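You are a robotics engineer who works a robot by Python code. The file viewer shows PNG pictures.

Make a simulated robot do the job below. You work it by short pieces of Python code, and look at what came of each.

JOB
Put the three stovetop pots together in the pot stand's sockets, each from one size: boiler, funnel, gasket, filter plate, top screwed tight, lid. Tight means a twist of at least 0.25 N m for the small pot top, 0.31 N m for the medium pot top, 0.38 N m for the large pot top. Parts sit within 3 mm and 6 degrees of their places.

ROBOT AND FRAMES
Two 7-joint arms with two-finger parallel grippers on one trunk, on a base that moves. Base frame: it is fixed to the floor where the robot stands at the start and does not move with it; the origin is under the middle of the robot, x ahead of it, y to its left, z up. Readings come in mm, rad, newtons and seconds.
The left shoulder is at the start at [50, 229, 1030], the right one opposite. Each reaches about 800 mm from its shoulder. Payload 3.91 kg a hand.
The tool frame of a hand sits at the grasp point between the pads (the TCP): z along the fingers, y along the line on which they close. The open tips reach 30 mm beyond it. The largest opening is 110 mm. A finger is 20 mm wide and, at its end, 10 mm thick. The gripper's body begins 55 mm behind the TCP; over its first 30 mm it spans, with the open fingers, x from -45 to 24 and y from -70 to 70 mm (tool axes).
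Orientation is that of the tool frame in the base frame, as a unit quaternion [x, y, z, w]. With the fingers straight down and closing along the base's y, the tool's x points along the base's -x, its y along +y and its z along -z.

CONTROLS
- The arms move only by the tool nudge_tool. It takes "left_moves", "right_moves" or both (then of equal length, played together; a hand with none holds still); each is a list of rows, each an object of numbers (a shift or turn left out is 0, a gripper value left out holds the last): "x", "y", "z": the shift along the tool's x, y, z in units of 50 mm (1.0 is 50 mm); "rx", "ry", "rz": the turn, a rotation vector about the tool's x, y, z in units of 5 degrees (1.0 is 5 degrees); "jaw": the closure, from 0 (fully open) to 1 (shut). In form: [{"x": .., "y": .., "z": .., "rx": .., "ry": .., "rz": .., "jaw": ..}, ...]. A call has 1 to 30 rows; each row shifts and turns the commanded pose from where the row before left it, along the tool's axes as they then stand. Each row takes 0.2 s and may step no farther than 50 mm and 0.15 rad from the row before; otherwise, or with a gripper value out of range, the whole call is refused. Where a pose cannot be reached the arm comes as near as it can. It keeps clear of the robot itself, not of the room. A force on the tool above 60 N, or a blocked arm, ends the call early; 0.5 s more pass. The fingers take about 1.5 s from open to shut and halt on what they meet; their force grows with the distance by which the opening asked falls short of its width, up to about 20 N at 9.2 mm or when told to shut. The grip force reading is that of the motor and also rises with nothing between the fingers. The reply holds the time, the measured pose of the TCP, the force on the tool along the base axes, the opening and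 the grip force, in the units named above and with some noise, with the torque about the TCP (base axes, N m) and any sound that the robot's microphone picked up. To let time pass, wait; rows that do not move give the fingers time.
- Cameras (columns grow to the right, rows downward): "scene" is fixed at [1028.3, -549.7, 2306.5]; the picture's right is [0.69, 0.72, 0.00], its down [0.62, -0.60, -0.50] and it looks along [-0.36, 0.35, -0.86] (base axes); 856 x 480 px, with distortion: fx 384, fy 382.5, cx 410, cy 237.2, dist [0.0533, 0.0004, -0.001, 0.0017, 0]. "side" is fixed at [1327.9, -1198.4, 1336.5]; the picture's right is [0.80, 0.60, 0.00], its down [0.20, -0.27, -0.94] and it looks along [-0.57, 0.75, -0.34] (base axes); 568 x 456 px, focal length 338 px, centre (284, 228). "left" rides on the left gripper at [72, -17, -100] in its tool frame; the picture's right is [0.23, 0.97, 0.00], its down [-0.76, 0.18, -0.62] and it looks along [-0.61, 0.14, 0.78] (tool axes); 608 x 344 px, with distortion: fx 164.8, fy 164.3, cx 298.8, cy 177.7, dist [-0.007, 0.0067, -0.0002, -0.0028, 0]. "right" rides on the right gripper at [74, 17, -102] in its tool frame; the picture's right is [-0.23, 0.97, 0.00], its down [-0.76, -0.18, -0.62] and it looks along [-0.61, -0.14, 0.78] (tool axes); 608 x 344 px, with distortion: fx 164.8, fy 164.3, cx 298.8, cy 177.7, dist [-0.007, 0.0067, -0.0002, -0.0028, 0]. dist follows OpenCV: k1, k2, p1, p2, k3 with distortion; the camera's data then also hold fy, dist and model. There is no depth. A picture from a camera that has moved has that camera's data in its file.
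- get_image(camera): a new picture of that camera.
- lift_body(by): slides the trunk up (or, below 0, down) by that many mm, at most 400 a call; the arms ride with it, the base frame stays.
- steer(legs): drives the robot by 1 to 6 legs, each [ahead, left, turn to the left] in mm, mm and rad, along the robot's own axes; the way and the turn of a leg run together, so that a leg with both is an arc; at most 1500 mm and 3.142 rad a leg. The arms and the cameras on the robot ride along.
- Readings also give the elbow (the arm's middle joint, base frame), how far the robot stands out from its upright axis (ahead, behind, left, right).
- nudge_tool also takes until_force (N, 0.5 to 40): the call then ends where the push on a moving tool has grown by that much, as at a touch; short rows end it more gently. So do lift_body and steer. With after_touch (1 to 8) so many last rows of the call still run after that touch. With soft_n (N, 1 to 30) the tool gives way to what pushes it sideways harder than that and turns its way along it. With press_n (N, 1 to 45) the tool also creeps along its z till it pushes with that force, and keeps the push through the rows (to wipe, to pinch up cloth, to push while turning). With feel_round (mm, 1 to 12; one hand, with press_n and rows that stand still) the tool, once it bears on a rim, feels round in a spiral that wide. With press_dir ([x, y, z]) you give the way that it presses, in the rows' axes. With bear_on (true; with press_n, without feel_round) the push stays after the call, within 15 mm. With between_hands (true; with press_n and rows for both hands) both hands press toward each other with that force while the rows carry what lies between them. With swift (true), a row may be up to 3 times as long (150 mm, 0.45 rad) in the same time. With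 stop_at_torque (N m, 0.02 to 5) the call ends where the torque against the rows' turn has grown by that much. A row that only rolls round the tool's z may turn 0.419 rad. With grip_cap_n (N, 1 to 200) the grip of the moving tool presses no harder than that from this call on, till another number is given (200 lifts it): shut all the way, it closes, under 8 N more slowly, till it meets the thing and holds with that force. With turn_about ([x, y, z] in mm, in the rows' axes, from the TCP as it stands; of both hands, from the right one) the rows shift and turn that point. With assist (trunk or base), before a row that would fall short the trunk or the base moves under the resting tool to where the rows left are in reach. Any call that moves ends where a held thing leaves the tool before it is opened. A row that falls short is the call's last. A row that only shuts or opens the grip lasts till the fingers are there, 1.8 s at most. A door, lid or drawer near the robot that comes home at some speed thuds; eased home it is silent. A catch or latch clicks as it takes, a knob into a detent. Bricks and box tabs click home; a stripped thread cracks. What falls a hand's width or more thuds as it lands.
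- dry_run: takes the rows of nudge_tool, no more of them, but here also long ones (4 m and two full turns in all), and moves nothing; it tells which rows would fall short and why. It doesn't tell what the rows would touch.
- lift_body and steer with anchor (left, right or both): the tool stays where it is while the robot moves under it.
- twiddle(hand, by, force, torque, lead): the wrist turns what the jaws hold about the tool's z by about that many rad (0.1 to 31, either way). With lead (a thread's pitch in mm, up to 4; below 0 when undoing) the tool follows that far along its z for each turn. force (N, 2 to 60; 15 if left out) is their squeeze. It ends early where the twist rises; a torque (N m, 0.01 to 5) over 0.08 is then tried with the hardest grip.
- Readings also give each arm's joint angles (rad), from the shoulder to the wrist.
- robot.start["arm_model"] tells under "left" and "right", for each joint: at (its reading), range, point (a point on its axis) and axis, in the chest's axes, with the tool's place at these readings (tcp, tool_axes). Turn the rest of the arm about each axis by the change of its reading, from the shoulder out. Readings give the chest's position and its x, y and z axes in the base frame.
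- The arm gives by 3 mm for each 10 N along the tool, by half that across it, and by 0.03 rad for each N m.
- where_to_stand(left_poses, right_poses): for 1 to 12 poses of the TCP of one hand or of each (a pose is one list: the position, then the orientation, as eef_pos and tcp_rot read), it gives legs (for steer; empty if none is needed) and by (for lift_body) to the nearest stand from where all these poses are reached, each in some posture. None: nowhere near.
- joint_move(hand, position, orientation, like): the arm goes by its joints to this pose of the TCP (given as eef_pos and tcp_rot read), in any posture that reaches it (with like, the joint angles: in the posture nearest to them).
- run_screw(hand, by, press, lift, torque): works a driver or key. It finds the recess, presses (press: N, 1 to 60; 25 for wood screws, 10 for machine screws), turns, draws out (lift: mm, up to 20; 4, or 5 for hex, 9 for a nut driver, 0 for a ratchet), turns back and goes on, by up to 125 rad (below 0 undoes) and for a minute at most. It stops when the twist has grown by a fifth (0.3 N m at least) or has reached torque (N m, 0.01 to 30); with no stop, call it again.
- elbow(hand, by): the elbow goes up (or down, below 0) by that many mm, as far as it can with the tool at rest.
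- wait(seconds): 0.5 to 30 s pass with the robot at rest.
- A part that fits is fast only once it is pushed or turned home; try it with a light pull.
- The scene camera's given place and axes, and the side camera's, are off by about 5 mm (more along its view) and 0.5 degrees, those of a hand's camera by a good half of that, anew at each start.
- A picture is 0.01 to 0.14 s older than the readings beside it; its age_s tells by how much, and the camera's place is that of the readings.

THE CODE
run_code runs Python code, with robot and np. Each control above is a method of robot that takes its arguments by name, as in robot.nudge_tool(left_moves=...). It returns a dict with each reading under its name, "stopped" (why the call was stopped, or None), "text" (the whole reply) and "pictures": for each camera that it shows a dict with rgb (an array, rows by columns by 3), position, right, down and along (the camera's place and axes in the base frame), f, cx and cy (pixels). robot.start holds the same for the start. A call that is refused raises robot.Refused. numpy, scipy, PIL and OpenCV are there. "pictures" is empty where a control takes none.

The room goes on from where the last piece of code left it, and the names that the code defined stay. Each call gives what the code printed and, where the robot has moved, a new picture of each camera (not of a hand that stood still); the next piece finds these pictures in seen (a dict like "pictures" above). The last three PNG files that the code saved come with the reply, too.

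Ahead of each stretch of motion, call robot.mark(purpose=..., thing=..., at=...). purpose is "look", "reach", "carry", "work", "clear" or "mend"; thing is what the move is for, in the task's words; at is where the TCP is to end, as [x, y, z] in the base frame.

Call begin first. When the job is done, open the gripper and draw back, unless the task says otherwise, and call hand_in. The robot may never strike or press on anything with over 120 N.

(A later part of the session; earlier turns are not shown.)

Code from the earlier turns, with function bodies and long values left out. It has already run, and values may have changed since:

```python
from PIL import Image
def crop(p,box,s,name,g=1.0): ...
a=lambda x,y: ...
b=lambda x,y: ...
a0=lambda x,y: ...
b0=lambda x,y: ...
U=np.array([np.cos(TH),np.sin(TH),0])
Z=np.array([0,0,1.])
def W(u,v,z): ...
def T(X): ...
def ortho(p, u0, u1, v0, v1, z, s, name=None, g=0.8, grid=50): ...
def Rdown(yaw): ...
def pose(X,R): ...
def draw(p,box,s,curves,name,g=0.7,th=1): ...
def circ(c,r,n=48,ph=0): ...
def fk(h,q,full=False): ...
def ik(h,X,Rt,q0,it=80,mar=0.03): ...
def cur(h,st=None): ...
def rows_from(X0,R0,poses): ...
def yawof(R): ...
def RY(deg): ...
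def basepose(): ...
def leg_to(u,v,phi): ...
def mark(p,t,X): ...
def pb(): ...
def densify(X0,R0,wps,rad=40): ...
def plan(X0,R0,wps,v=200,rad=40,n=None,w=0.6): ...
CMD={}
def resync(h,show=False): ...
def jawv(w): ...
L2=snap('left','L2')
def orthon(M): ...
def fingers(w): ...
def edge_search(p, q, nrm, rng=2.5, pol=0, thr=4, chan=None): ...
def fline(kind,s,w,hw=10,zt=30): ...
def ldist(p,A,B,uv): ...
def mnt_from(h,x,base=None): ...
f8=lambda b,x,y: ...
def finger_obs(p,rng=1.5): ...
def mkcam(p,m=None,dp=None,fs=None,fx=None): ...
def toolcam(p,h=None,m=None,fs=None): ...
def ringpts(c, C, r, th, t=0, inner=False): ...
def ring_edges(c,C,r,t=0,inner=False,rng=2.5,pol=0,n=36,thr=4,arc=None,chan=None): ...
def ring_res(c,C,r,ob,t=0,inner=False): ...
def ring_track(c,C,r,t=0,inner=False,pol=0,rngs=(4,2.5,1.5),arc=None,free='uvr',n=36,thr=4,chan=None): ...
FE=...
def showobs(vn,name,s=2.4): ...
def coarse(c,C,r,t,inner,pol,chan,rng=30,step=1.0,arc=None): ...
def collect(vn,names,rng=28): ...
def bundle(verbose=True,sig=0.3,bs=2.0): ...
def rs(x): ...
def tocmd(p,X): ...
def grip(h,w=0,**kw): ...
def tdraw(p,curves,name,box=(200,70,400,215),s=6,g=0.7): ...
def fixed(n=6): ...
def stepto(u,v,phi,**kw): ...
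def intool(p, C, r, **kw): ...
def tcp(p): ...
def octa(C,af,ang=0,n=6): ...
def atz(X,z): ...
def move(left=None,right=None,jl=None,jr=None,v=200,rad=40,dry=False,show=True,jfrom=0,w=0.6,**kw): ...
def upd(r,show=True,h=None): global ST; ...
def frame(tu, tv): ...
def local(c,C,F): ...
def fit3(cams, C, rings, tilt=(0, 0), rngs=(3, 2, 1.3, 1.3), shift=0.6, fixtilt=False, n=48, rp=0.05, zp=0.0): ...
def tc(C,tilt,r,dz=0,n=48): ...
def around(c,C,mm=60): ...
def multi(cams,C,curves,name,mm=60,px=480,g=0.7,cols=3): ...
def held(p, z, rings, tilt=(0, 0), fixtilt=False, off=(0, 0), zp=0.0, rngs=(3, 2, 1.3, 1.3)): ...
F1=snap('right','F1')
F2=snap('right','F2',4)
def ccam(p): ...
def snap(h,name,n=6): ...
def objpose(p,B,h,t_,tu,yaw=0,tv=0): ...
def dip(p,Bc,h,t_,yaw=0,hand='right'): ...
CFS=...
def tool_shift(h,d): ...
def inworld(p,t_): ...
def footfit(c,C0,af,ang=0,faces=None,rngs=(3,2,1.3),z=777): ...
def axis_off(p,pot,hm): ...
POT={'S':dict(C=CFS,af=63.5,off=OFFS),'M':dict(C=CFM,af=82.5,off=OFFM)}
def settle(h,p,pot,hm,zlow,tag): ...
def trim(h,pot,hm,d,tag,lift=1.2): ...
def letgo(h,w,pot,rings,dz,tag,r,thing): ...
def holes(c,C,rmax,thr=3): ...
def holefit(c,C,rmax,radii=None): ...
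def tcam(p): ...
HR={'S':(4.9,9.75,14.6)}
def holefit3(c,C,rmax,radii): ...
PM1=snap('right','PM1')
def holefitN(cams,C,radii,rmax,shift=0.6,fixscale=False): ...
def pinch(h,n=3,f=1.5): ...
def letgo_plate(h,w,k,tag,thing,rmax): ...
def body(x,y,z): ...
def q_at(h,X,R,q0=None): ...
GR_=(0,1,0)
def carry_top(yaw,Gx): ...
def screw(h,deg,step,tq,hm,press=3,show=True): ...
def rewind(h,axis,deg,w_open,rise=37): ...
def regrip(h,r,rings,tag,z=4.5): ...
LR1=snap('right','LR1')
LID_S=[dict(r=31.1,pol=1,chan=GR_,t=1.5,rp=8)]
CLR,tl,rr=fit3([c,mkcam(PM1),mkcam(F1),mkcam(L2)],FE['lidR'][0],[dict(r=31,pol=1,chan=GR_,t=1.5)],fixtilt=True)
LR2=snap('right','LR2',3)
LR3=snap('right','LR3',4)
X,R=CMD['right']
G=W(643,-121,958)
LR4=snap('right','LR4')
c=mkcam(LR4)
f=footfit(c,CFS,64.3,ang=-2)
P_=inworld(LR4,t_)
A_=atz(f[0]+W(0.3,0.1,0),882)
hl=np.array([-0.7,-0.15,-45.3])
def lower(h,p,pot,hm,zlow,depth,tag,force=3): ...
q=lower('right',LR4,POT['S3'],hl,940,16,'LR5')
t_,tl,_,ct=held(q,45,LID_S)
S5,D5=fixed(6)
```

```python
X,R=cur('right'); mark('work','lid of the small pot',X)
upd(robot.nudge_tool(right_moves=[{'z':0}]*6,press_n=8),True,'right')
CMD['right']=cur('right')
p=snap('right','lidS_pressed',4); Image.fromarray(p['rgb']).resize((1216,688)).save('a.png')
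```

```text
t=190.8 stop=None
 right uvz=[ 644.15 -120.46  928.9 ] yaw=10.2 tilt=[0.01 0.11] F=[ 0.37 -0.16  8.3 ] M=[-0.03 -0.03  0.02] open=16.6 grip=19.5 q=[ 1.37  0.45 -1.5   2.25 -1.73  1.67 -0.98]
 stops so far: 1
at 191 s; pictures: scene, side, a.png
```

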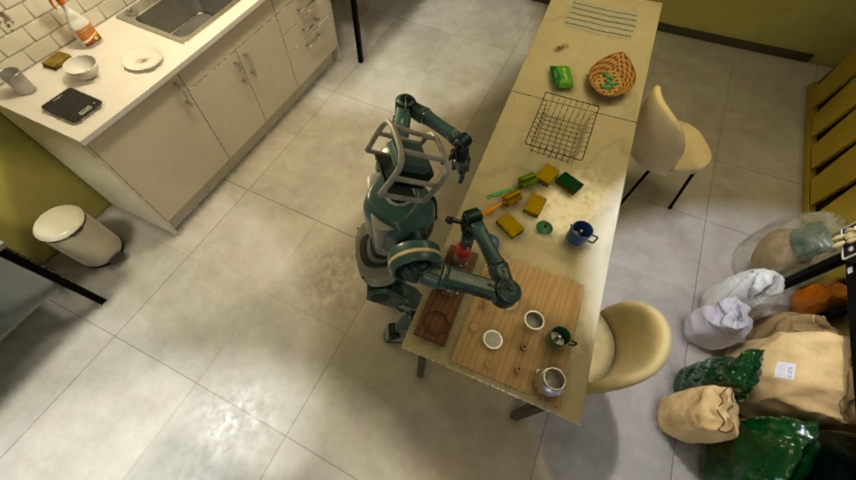

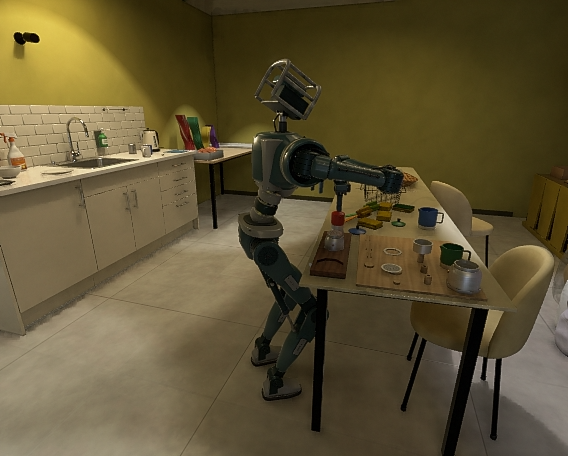

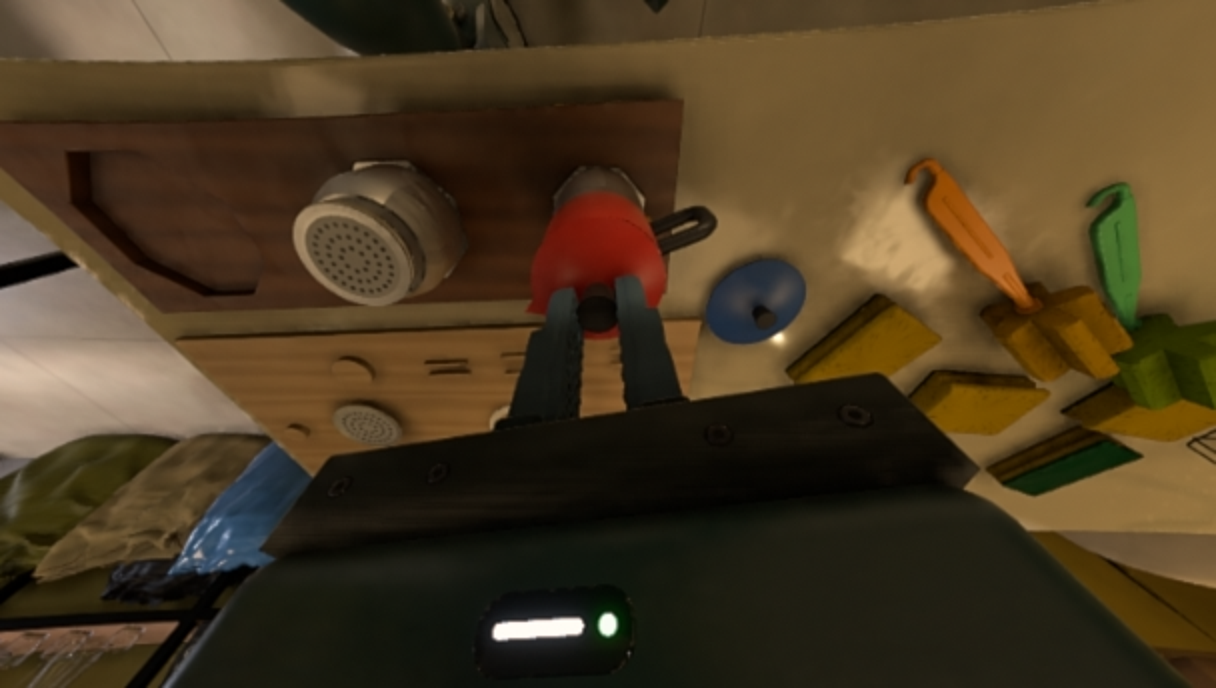

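```python
X,R=CMD['right']
G=W(1096,-319,846.5)
move(right=[(X+45*Z,R,25),(W(1075,-312,925),RY(-5),30),(G+45*Z-8*U,RY(-5))],dry=True)
move(right=[(X+45*Z,R,25),(W(1075,-312,925),RY(-5),30),(G,RY(-5))],dry=True)
s,d=fixed(6); cs,cd=mkcam(s),mkcam(d)
Cg=W(1096,-319,842.5)
multi([cs,cd],Cg-30*Z,[circ(Cg,38),circ(atz(Cg,760),32)],'a.png',110,600,0.7)
```

```text
DRY 15 every row is in reach
DRY 17 every row is in reach
at 191 s; pictures: scene, side, a.png
```

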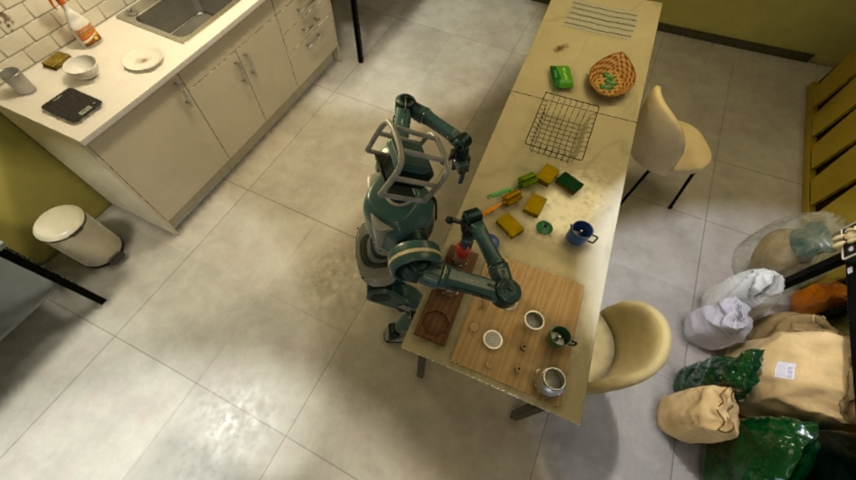

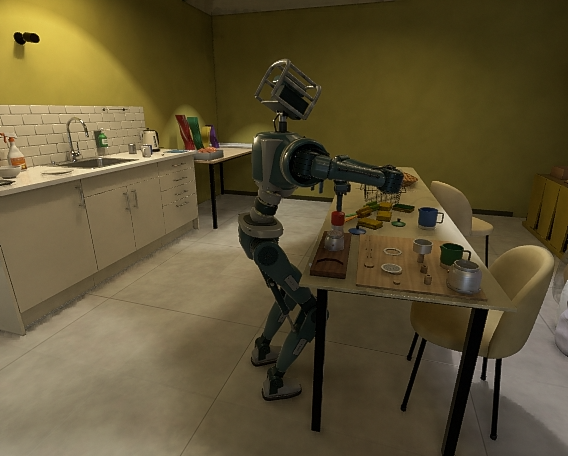

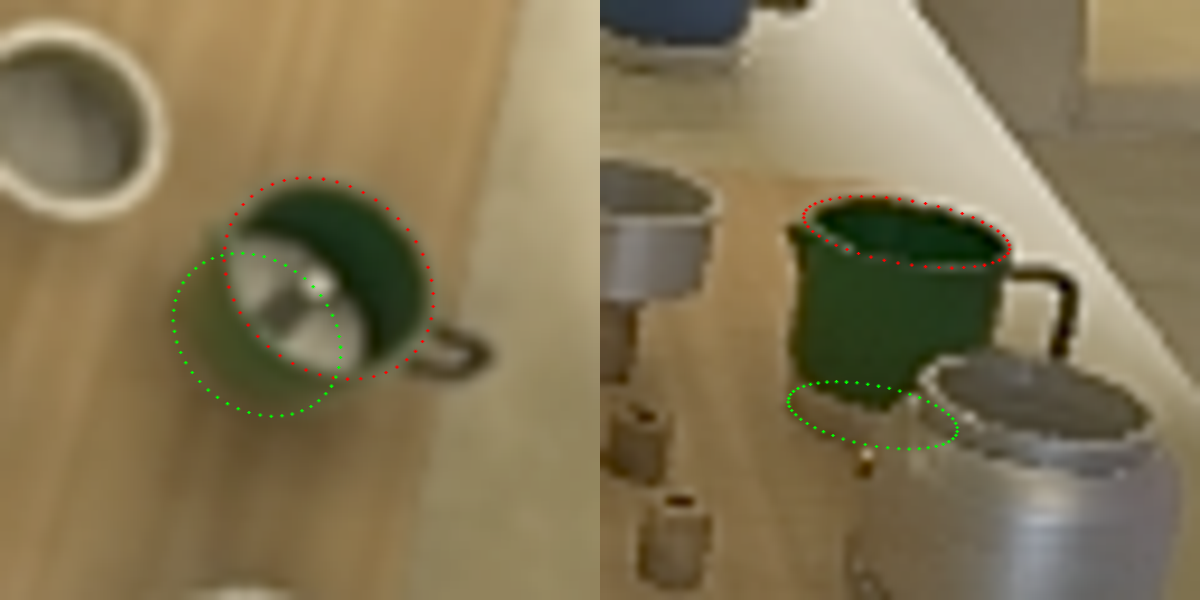

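```python
X,R=CMD['right']
mark('clear','lid of the small pot',X+40*Z); grip('right',32)
pl=snap('right','lidS_free',4)
G=W(1096,-319,846.5)
mark('reach','top of the medium pot',G)
move(right=[(X+45*Z,R,22),(W(1070,-312,925),RY(-5),30),(G+45*Z-6*U,RY(-5))],jr=102,jfrom=3,v=220)
p=snap('right','topM_pre',6); c=mkcam(p)
TM_R=[dict(r=38.0,pol=1,chan=(1,0,0),rp=0.3)]
multi([c],Cg-20*Z,[circ(Cg,38)],'a.png',90,800,0.6)
multi([mkcam(pl)],W(643,-121.5,882),[circ(W(643.5,-121,882),31)],'b.png',55,700,0.6)
```

```text
t=191.8 stop=None
 right uvz=[ 644.11 -120.55  929.  ] yaw=10.2 tilt=[0.01 0.11] F=[-0.63  0.06 -0.6 ] M=[-0.02 -0.01  0.02] open=32.5 grip=0.1 q=[ 1.37  0.45 -1.5   2.25 -1.72  1.67 -0.98]
 stops so far: 1
t=195.1 stop=None
 right uvz=[1090.4  -322.95  890.3 ] yaw=-4.7 tilt=[-0.03 -0.11] F=[-0.63  0.06  0.1 ] M=[-0.02  0.01  0.  ] open=101.5 grip=0.1 q=[ 1.36  0.85 -1.41  0.92 -1.68  1.49 -2.46]
 stops so far: 1
  err right [ 0.4  -3.95 -1.2 ]
at 195 s; pictures: scene, right, side, a.png, b.png
```

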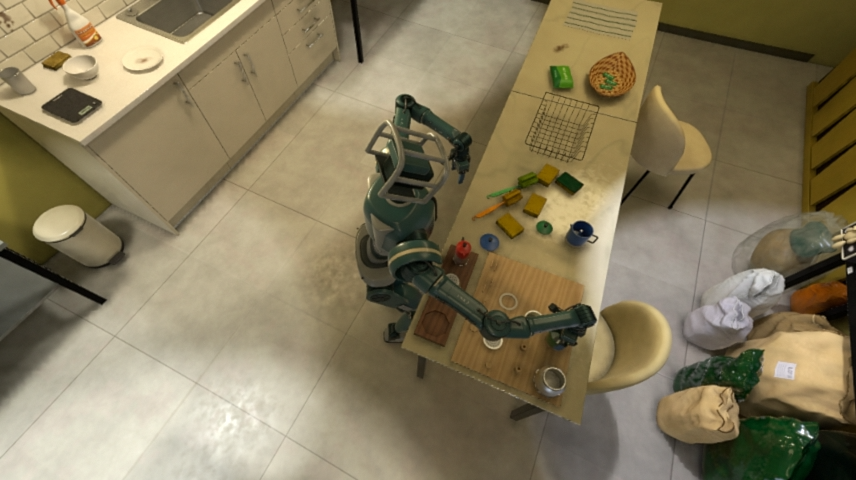

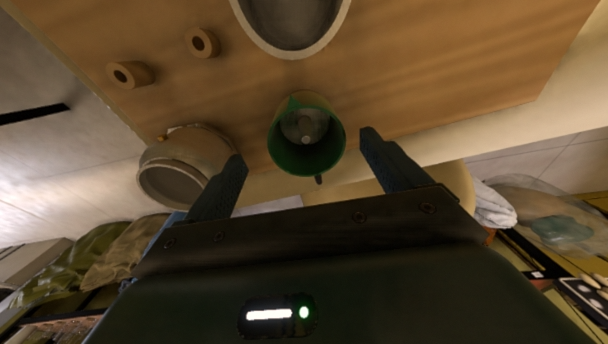

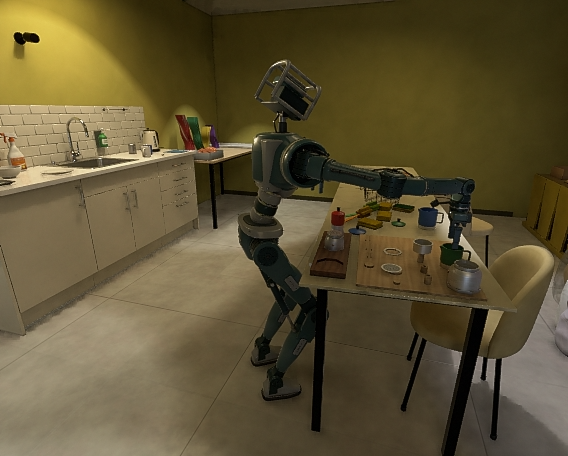

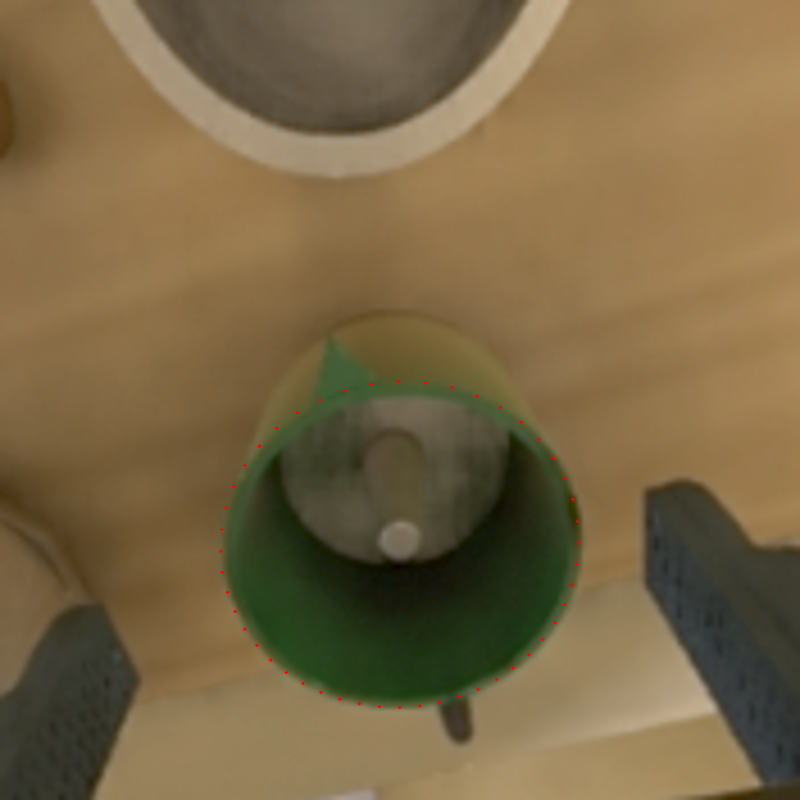

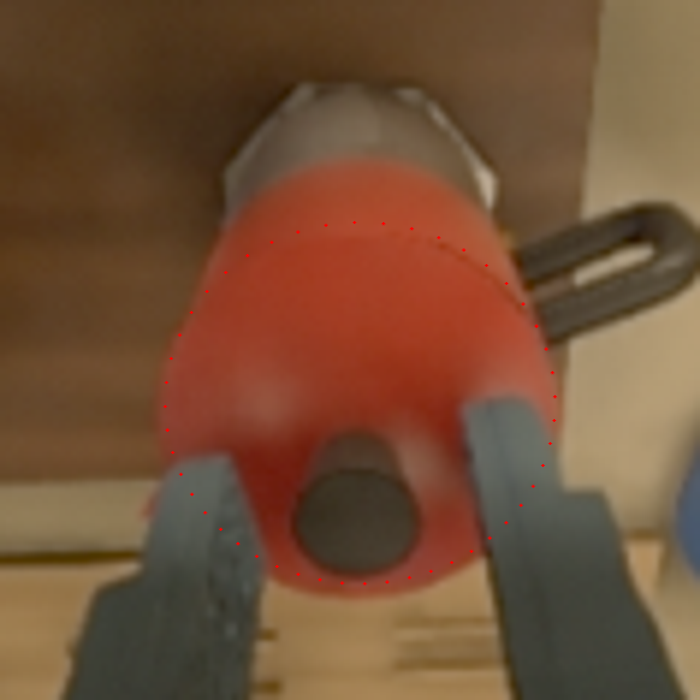

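```python
C,tl,rr=fit3([c],Cg,[dict(r=37.5,pol=1,chan=(1,0,0),rp=0.05)],fixtilt=True,zp=5)
C2,tl,rr2=fit3([c,cs,cd],Cg,[dict(r=37.5,pol=1,chan=(1,0,0),rp=0.05)],fixtilt=True,shift=1.0)
C3,tl,rr3=fit3([c],Cg,[dict(r=38,pol=1,chan=(1,0,0),rp=10)],fixtilt=True)
multi([c],Cg-10*Z,[circ(C,rr[0]),C[None]+np.outer(np.linspace(-82,0,12),Z)],'a.png',70,900,0.6)
print(T(tcp(p)),T(CMD['right'][0]))
```

```text
C [1096.31 -318.37  842.5 ] tilt [-0.  0.] r [38.05] sd [0.16 0.11 0.2  0.01 0.01 0.1 ] [(0, 0, 44, 0.07)]
C [1095.3  -318.17  844.43] tilt [-0.  0.] r [37.49] sd [0.47 0.14 0.9  0.01 0.01 0.24] [(0, 0, 44, 0.08), (1, 0, 32, 0.46), (2, 0, 48, 0.38)]
C [1096.22 -318.35  842.68] tilt [-0.  0.] r [38.] sd [0.26 0.12 0.5  0.01 0.01 0.1 ] [(0, 0, 44, 0.07)]
[1089.84 -323.44  891.23] [1090.  -319.   891.5]
at 195 s; pictures: a.png
```

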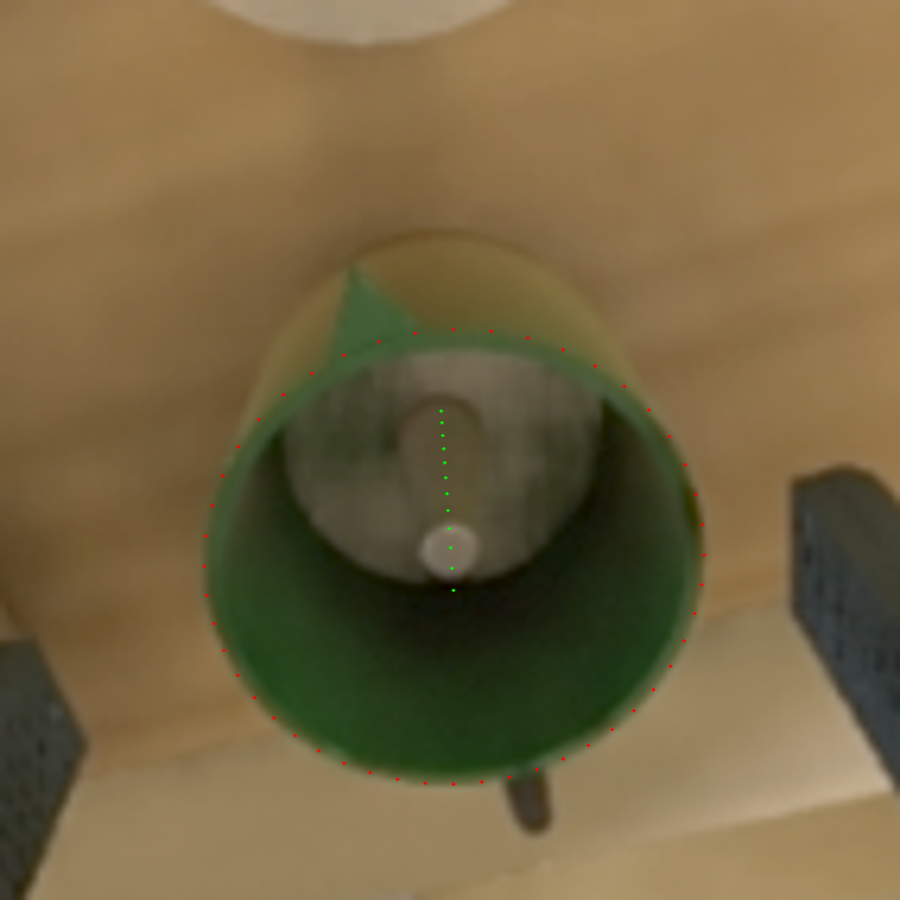

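```python
TM_R=[dict(r=38.0,pol=1,chan=(1,0,0),rp=10)]
Cg=C; R=CMD['right'][1]
G=tocmd(p,Cg+4*Z)
move(right=[(G+22*Z,R,10),(G,R)],v=80)
p=snap('right','topM_at',5); t_,tl,rr,ct=held(p,4,TM_R,fixtilt=True)
multi([ct],W(*t_)-10*Z,[circ(W(*t_),38)],'a.png',70,800,0.6)
```

```text
t=196.3 stop=None
 right uvz=[1097.38 -316.73  844.2 ] yaw=-4.7 tilt=[ 0.08 -0.14] F=[ 0.3   1.18 -0.7 ] M=[0.03 0.01 0.02] open=101.5 grip=0.1 q=[ 1.3   0.78 -1.42  0.8  -1.69  1.41 -2.5 ]
 stops so far: 1
  err right [ 0.91 -2.8  -2.57]
C [ 1.02 -2.02 -3.82] tilt [-0.  0.] r [38.] sd [0.23 0.1  0.33 0.01 0.01 0.1 ] [(0, 0, 40, 0.06)]
at 196 s; pictures: scene, right, side, a.png
```

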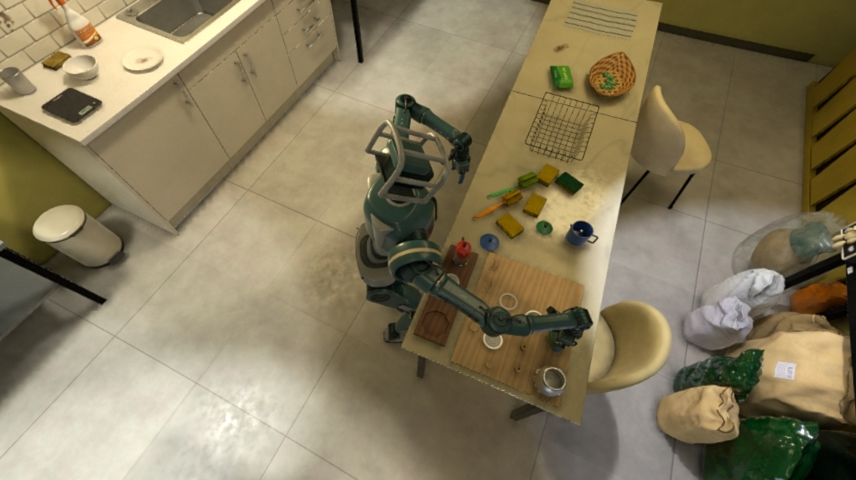

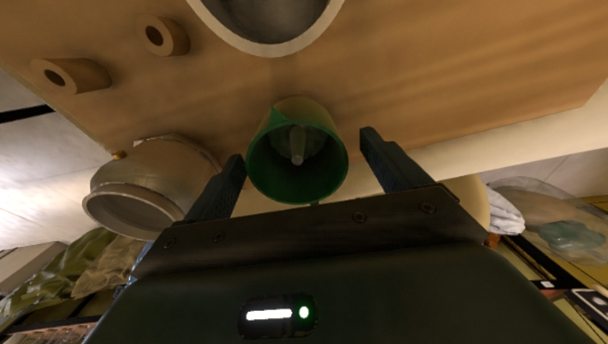

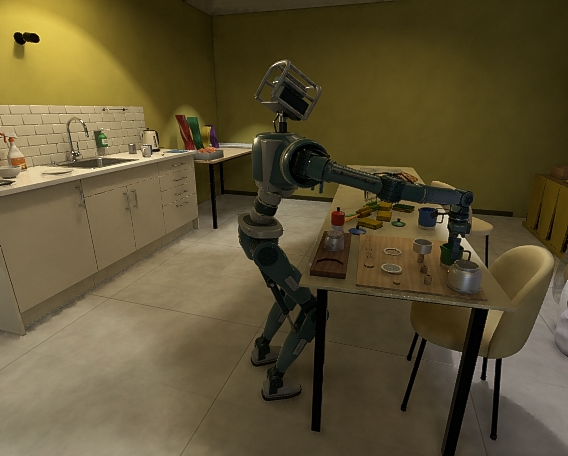

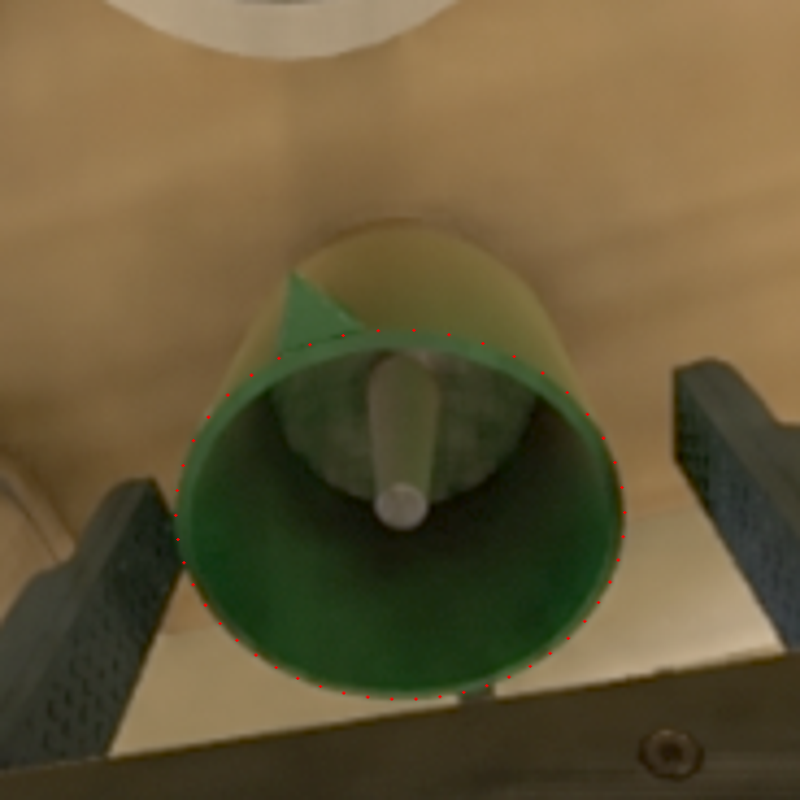

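```python
X1=tool_shift('right',(0.8,-2.0,0)); rows=rows_from(*CMD['right'],[(X1,R)]); rows[0]['jaw']=jawv(84); rows.append({'jaw':1.0})
upd(robot.nudge_tool(right_moves=rows),True,'right'); CMD['right']=(X1,R)
p=snap('right','topM_held',5); t_,tl,rr,ct=held(p,4,TM_R,fixtilt=False)
t_,tl,rr,ct=held(p,4,TM_R,fixtilt=True)
multi([ct],W(*t_)-10*Z,[circ(W(*t_),38),W(*t_)[None]+np.outer(np.linspace(-82,0,12),Z)],'a.png',70,800,0.6)
```

```text
t=197.9 stop=None
 right uvz=[1096.68 -318.82  844.3 ] yaw=-5.2 tilt=[ 0.11 -0.03] F=[-0.02  0.45  1.  ] M=[ 0.   -0.02  0.03] open=75.8 grip=20.1 q=[ 1.29  0.78 -1.41  0.8  -1.69  1.41 -2.5 ]
 stops so far: 1
C [ 0.55 -0.22 -3.4 ] tilt [-0.02 -0.06] r [38.] sd [0.27 0.14 0.46 0.56 0.41 0.1 ] [(0, 0, 34, 0.05)]
C [ 0.55 -0.21 -3.4 ] tilt [ 0. -0.] r [38.] sd [0.24 0.12 0.34 0.01 0.01 0.1 ] [(0, 0, 34, 0.05)]
at 198 s; pictures: scene, right, side, a.png
```

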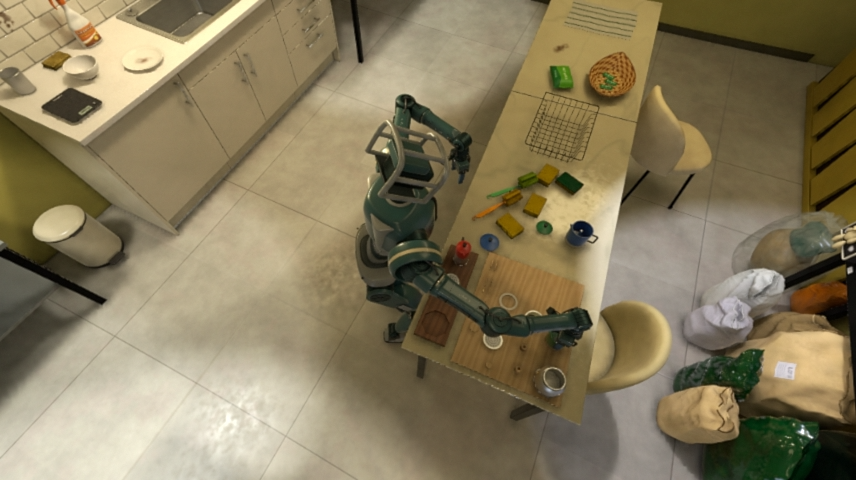

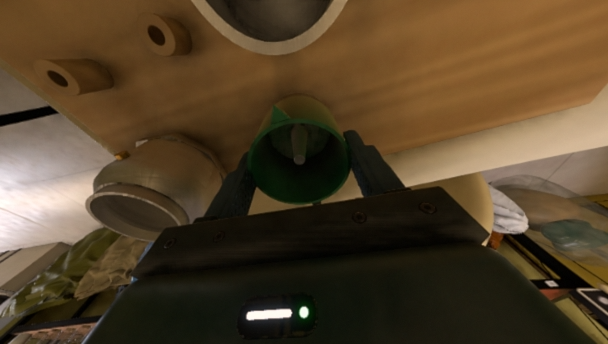

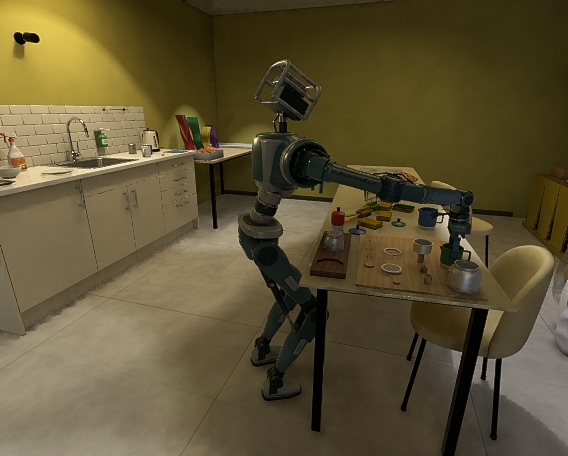

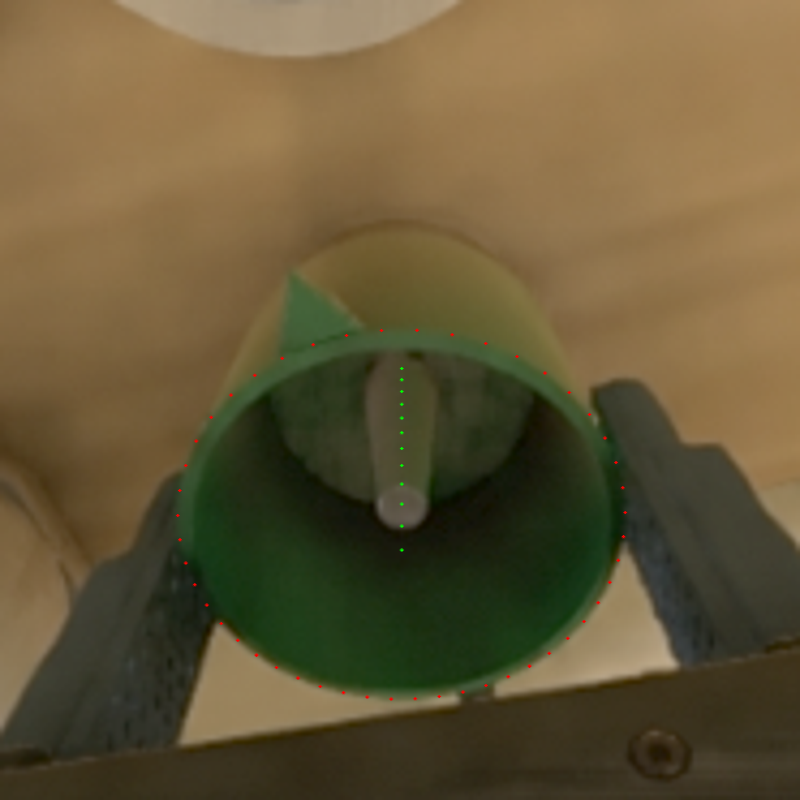

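```python
X,R=CMD['right']; HM=t_.copy()
mark('carry','top of the medium pot',W(642.7,-264,921))
move(right=[(X+112*Z,R,35),(W(745,-270,957),RY(52))],v=220)
c0,h0=basepose(); print(T(c0))
r=stepto(373.8,-228.5,0,anchor='right')
```

```text
t=200.9 stop=None
 right uvz=[ 744.05 -271.71  955.8 ] yaw=51.9 tilt=[ 0.22 -0.42] F=[-0.34 -0.29 -2.8 ] M=[0.02 0.   0.  ] open=75.8 grip=19.9 q=[ 1.41  1.18 -1.39  2.45 -1.59  1.64 -2.24]
 stops so far: 1
  err right [-0.95 -1.71 -1.2 ]
[ 374.21 -227.77 1146.8 ]
t=206.0 stop=None
 left uvz=[702.22  87.15 933.6 ] yaw=10.0 tilt=[0. 0.] F=[ 0.05 -0.13 -0.1 ] M=[-0.01  0.02 -0.01] open=72.4 grip=0.1 q=[ 1.49  1.41 -1.57  2.28 -1.63  1.52 -2.09]
 right uvz=[ 744.74 -269.39  954.9 ] yaw=52.3 tilt=[-0.03 -0.36] F=[-0.61 -0.39 -0.9 ] M=[ 0.01 -0.04 -0.03] open=75.8 grip=20.2 q=[ 1.45  0.42 -1.44  1.96 -1.65  1.69 -2.52]
 stops so far: 1
base [ 374.09 -227.06 1146.  ] 0.23504427744224377
  err left [ 208.9  -123.48    0.39] -31.07
  err right [-0.26  0.61 -2.1 ] 0.27
at 206 s; pictures: scene, right, left, side
```

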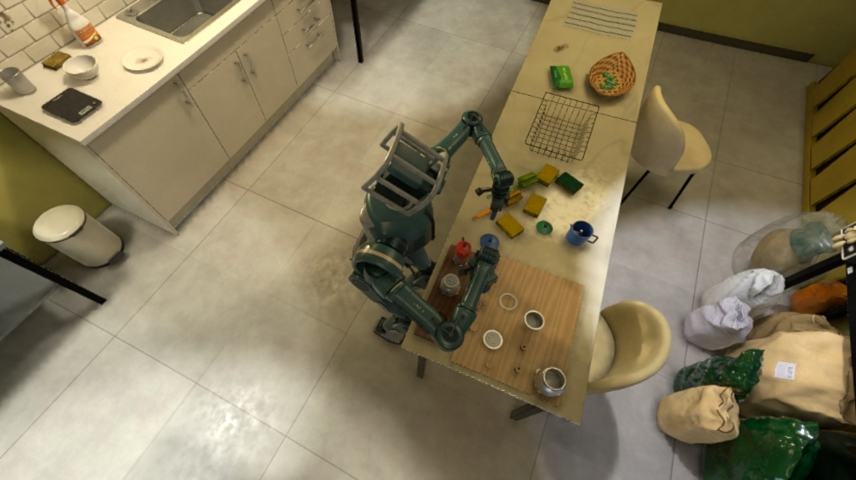

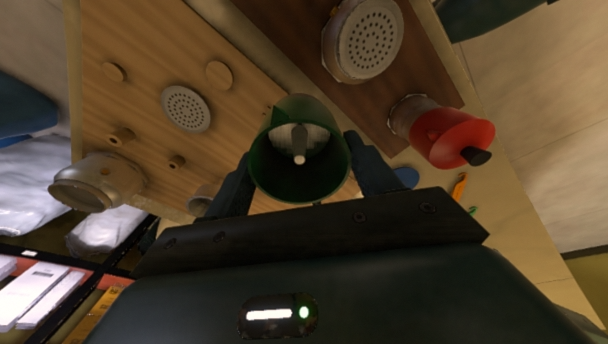

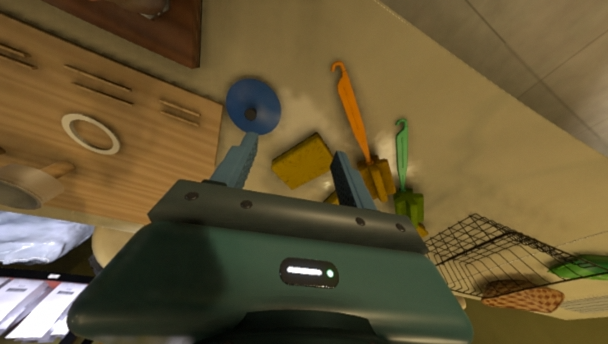

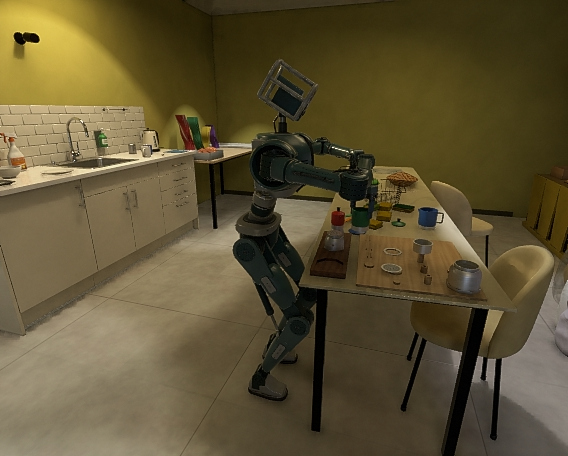

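```python
CMD['left']=cur('left')
p=snap('right','topM_way',6); c=mkcam(p)
t_,tl,rr,ct=held(p,3.4,TM_R,fixtilt=False); t_,tl,rr,ct=held(p,3.4,TM_R,fixtilt=True)
pot=POT['M']; f=footfit(c,pot['C'],pot['af']); print(T(f[0]),f[1:],T(pot['C']),pot['off'])
Cp,tlp,_=holefitN([c],f[0]+pot['off']+4.5*Z,HR['M'],22.5,fixscale=True)
multi([c],Cp-25*Z,[octa(f[0],pot['af'],f[1]),circ(Cp,30.8)],'a.png',75,800,0.6)
for yw in (80,86,92,98):
    X,R=CMD['right']; ps=[(W(643,-264,925),RY(yw))]
    rows=rows_from(X,R,ps); d=robot.dry_run(right_moves=rows+[{'rz':-8/5}]); print(yw,d['text'][:200])
```

```text
C [ 0.48 -0.13 -3.18] tilt [0.39 0.03] r [38.] sd [0.3  0.14 0.52 0.61 0.41 0.1 ] [(0, 0, 31, 0.05)]
C [ 0.59 -0.18 -3.42] tilt [ 0. -0.] r [38.] sd [0.24 0.12 0.34 0.01 0.01 0.1 ] [(0, 0, 31, 0.07)]
[ 643.92 -263.58  777.  ] (np.float64(-0.44304888990711055), 25, 0.10177676678568268) [ 642.51 -264.09  837.1 ] [-0.4  -0.45 59.5 ]
holes C [ 642.79 -263.59  841.23] tilt [0.09 0.42] scale 1.0000 sd [0.13 0.06 0.45 0.53 0.52 0.  ] [48] 4.8
80 every row is in reach
86 every row is in reach
92 every row is in reach
98 right hand would fall short: row 2 (row 2: joint 7 at its end (1 is at the shoulder); short by 0.0 mm and 0.087 rad; another posture of the arm reaches the last pose; with assist the robot looks for a
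at 206 s; pictures: scene, side, a.png
```

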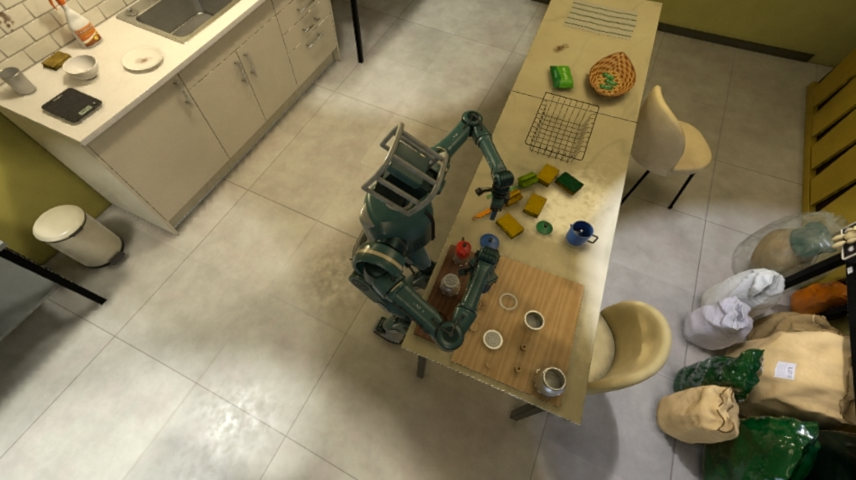

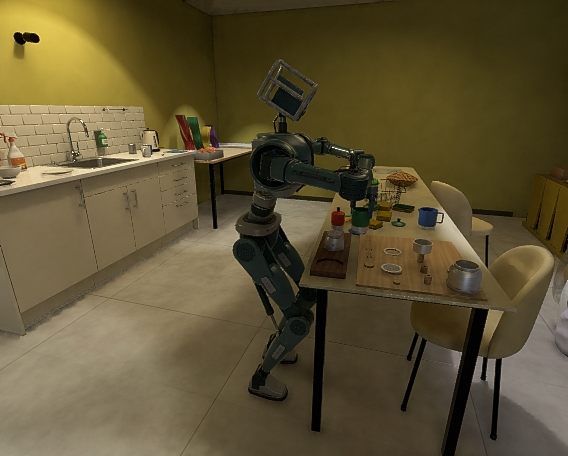

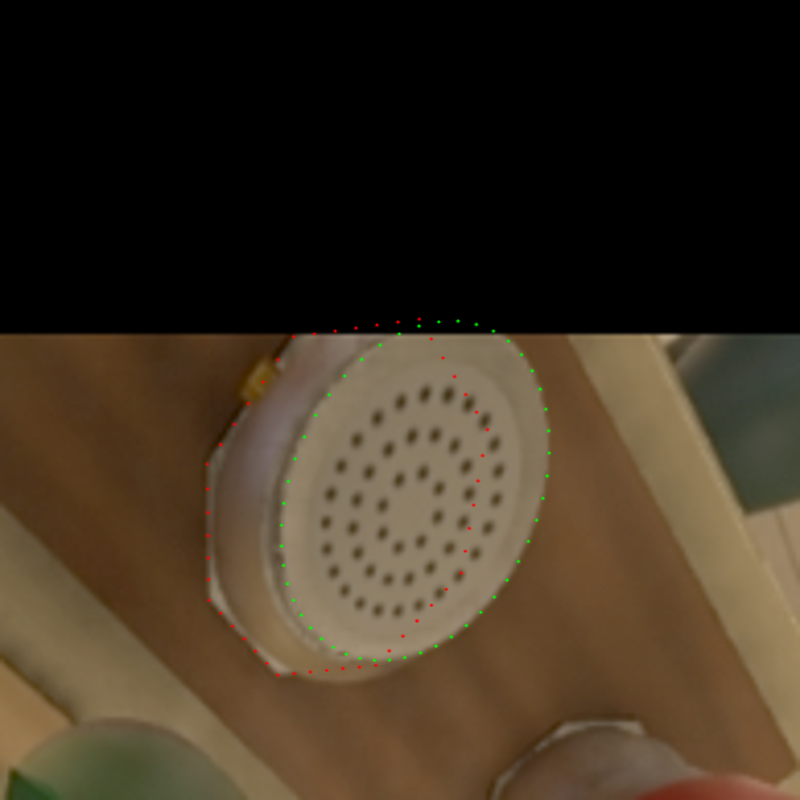

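```python
POT['M2']=dict(C=f[0].copy(),af=82.5,off=W(-0.8,-0.1,59.5)); pot=POT['M2']
HM=np.array([0.55,-0.2,-85.5]); R=RY(93)
Gt=atz(Cp,841+13+85.5)-(R*RY(0).inv()).apply(W(HM[0],HM[1],0))
G=tocmd(p,Gt)
move(right=[(G+14*Z,R,14),(G,R)],v=130)
p=snap('right','topM_over',6); d,f=axis_off(p,pot,HM); print(T(d),T(f[0]),f[1:])
t_,tl,rr,ct=held(p,3.4,TM_R,fixtilt=True)
c=mkcam(p); multi([c],Cp-5*Z,[octa(f[0],pot['af'],f[1]),circ(f[0]+pot['off']+4.5*Z,30.8),circ(inworld(p,HM),34)],'a.png',75,800,0.6)
```

```text
t=208.2 stop=None
 right uvz=[ 642.02 -264.45  938.3 ] yaw=93.3 tilt=[ 0.01 -0.41] F=[ 0.1  -0.26 -2.4 ] M=[-0.01  0.    0.02] open=75.8 grip=20.3 q=[ 1.41  0.38 -1.5   2.28 -1.68  1.68 -2.88]
 stops so far: 1
  err right [-0.4  -0.68 -2.19]
[ -0.69   0.78 -17.96] [ 643.21 -264.15  777.  ] (np.float64(-0.6031426561665327), 27, 0.1348663342491739)
C [ 0.55 -0.22 -3.4 ] tilt [ 0. -0.] r [38.] sd [0.25 0.12 0.38 0.01 0.01 0.1 ] [(0, 0, 24, 0.07)]
at 208 s; pictures: scene, right, side, a.png
```

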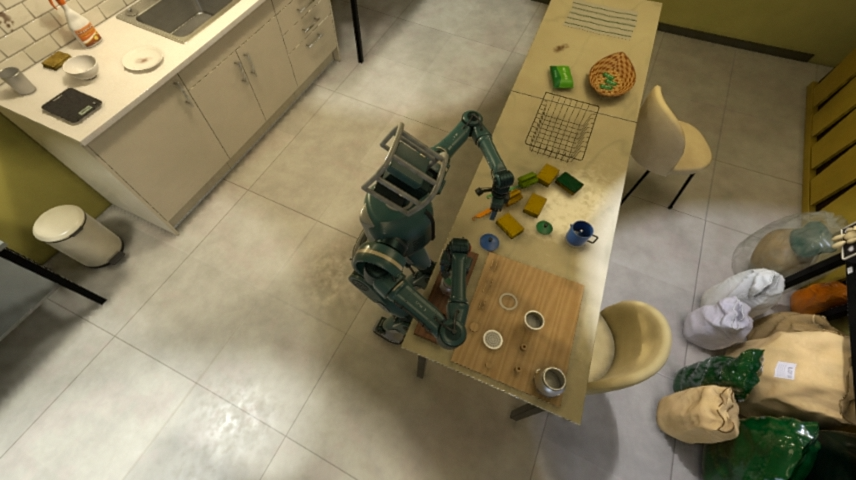

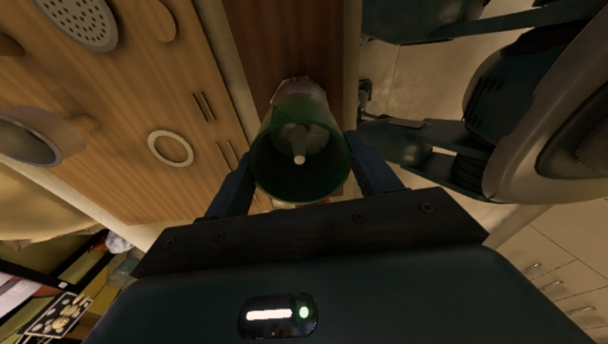

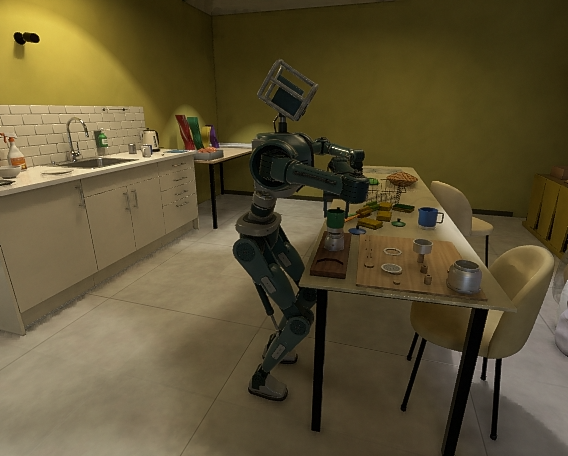

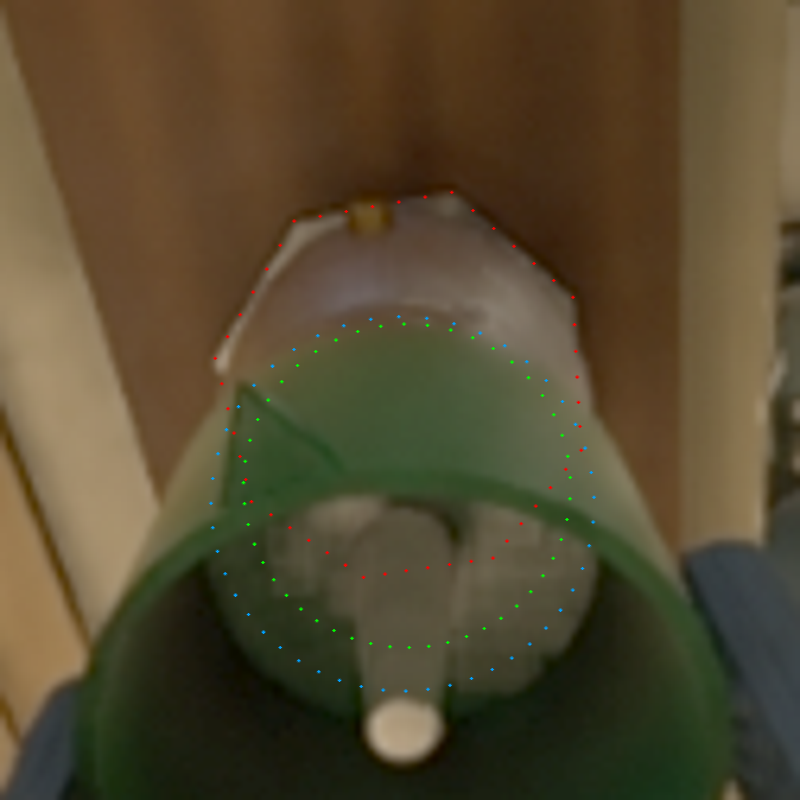

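```python
pot['off']=W(-0.55,0.15,59.5); pot['C']=f[0].copy()
q=lower('right',p,pot,HM,929.5,14,'topM_low',force=3)
t_,tl,rr,ct=held(q,3.4,TM_R,fixtilt=False)
c=mkcam(q); print('bottom z',T(inworld(q,HM)))
multi([c],Cp-5*Z,[octa(f[0],pot['af'],f[1])],'a.png',75,800,0.6)
```

```text
off [ -0.44   1.03 -17.96] (np.float64(-0.6035877801446338), 27, 0.13486140544072747)
off [-0.44 -0.06 -5.76] (np.float64(-0.4453491250582194), 27, 0.11700668073715217)
t=211.1 stop=stopped in row 6 (right hand): the force on the tool changed by as much as was asked; the commanded pose now lies on the row's line, as far along as the tool got
 right uvz=[ 641.87 -264.06  919.  ] yaw=93.3 tilt=[ 0.1  -0.35] F=[-1.44  0.96 -2.3 ] M=[ 0.03 -0.05  0.  ] open=75.8 grip=20.2 q=[ 1.38  0.38 -1.55  2.27 -1.74  1.65 -2.89]
 stops so far: 1
  cmd [ 641.62 -262.79  918.99]
off [-0.44 -0.42  2.09] (np.float64(-0.4389698918360153), 27, 0.12991023738889332)
C [ 0.07 -0.02 -3.4 ] tilt [ 2.58 -0.38] r [38.] sd [0.32 0.15 0.62 0.63 0.59 0.1 ] [(0, 0, 33, 0.21)]
bottom z [ 642.8  -264.55  834.41]
at 211 s; pictures: scene, right, side, a.png
```

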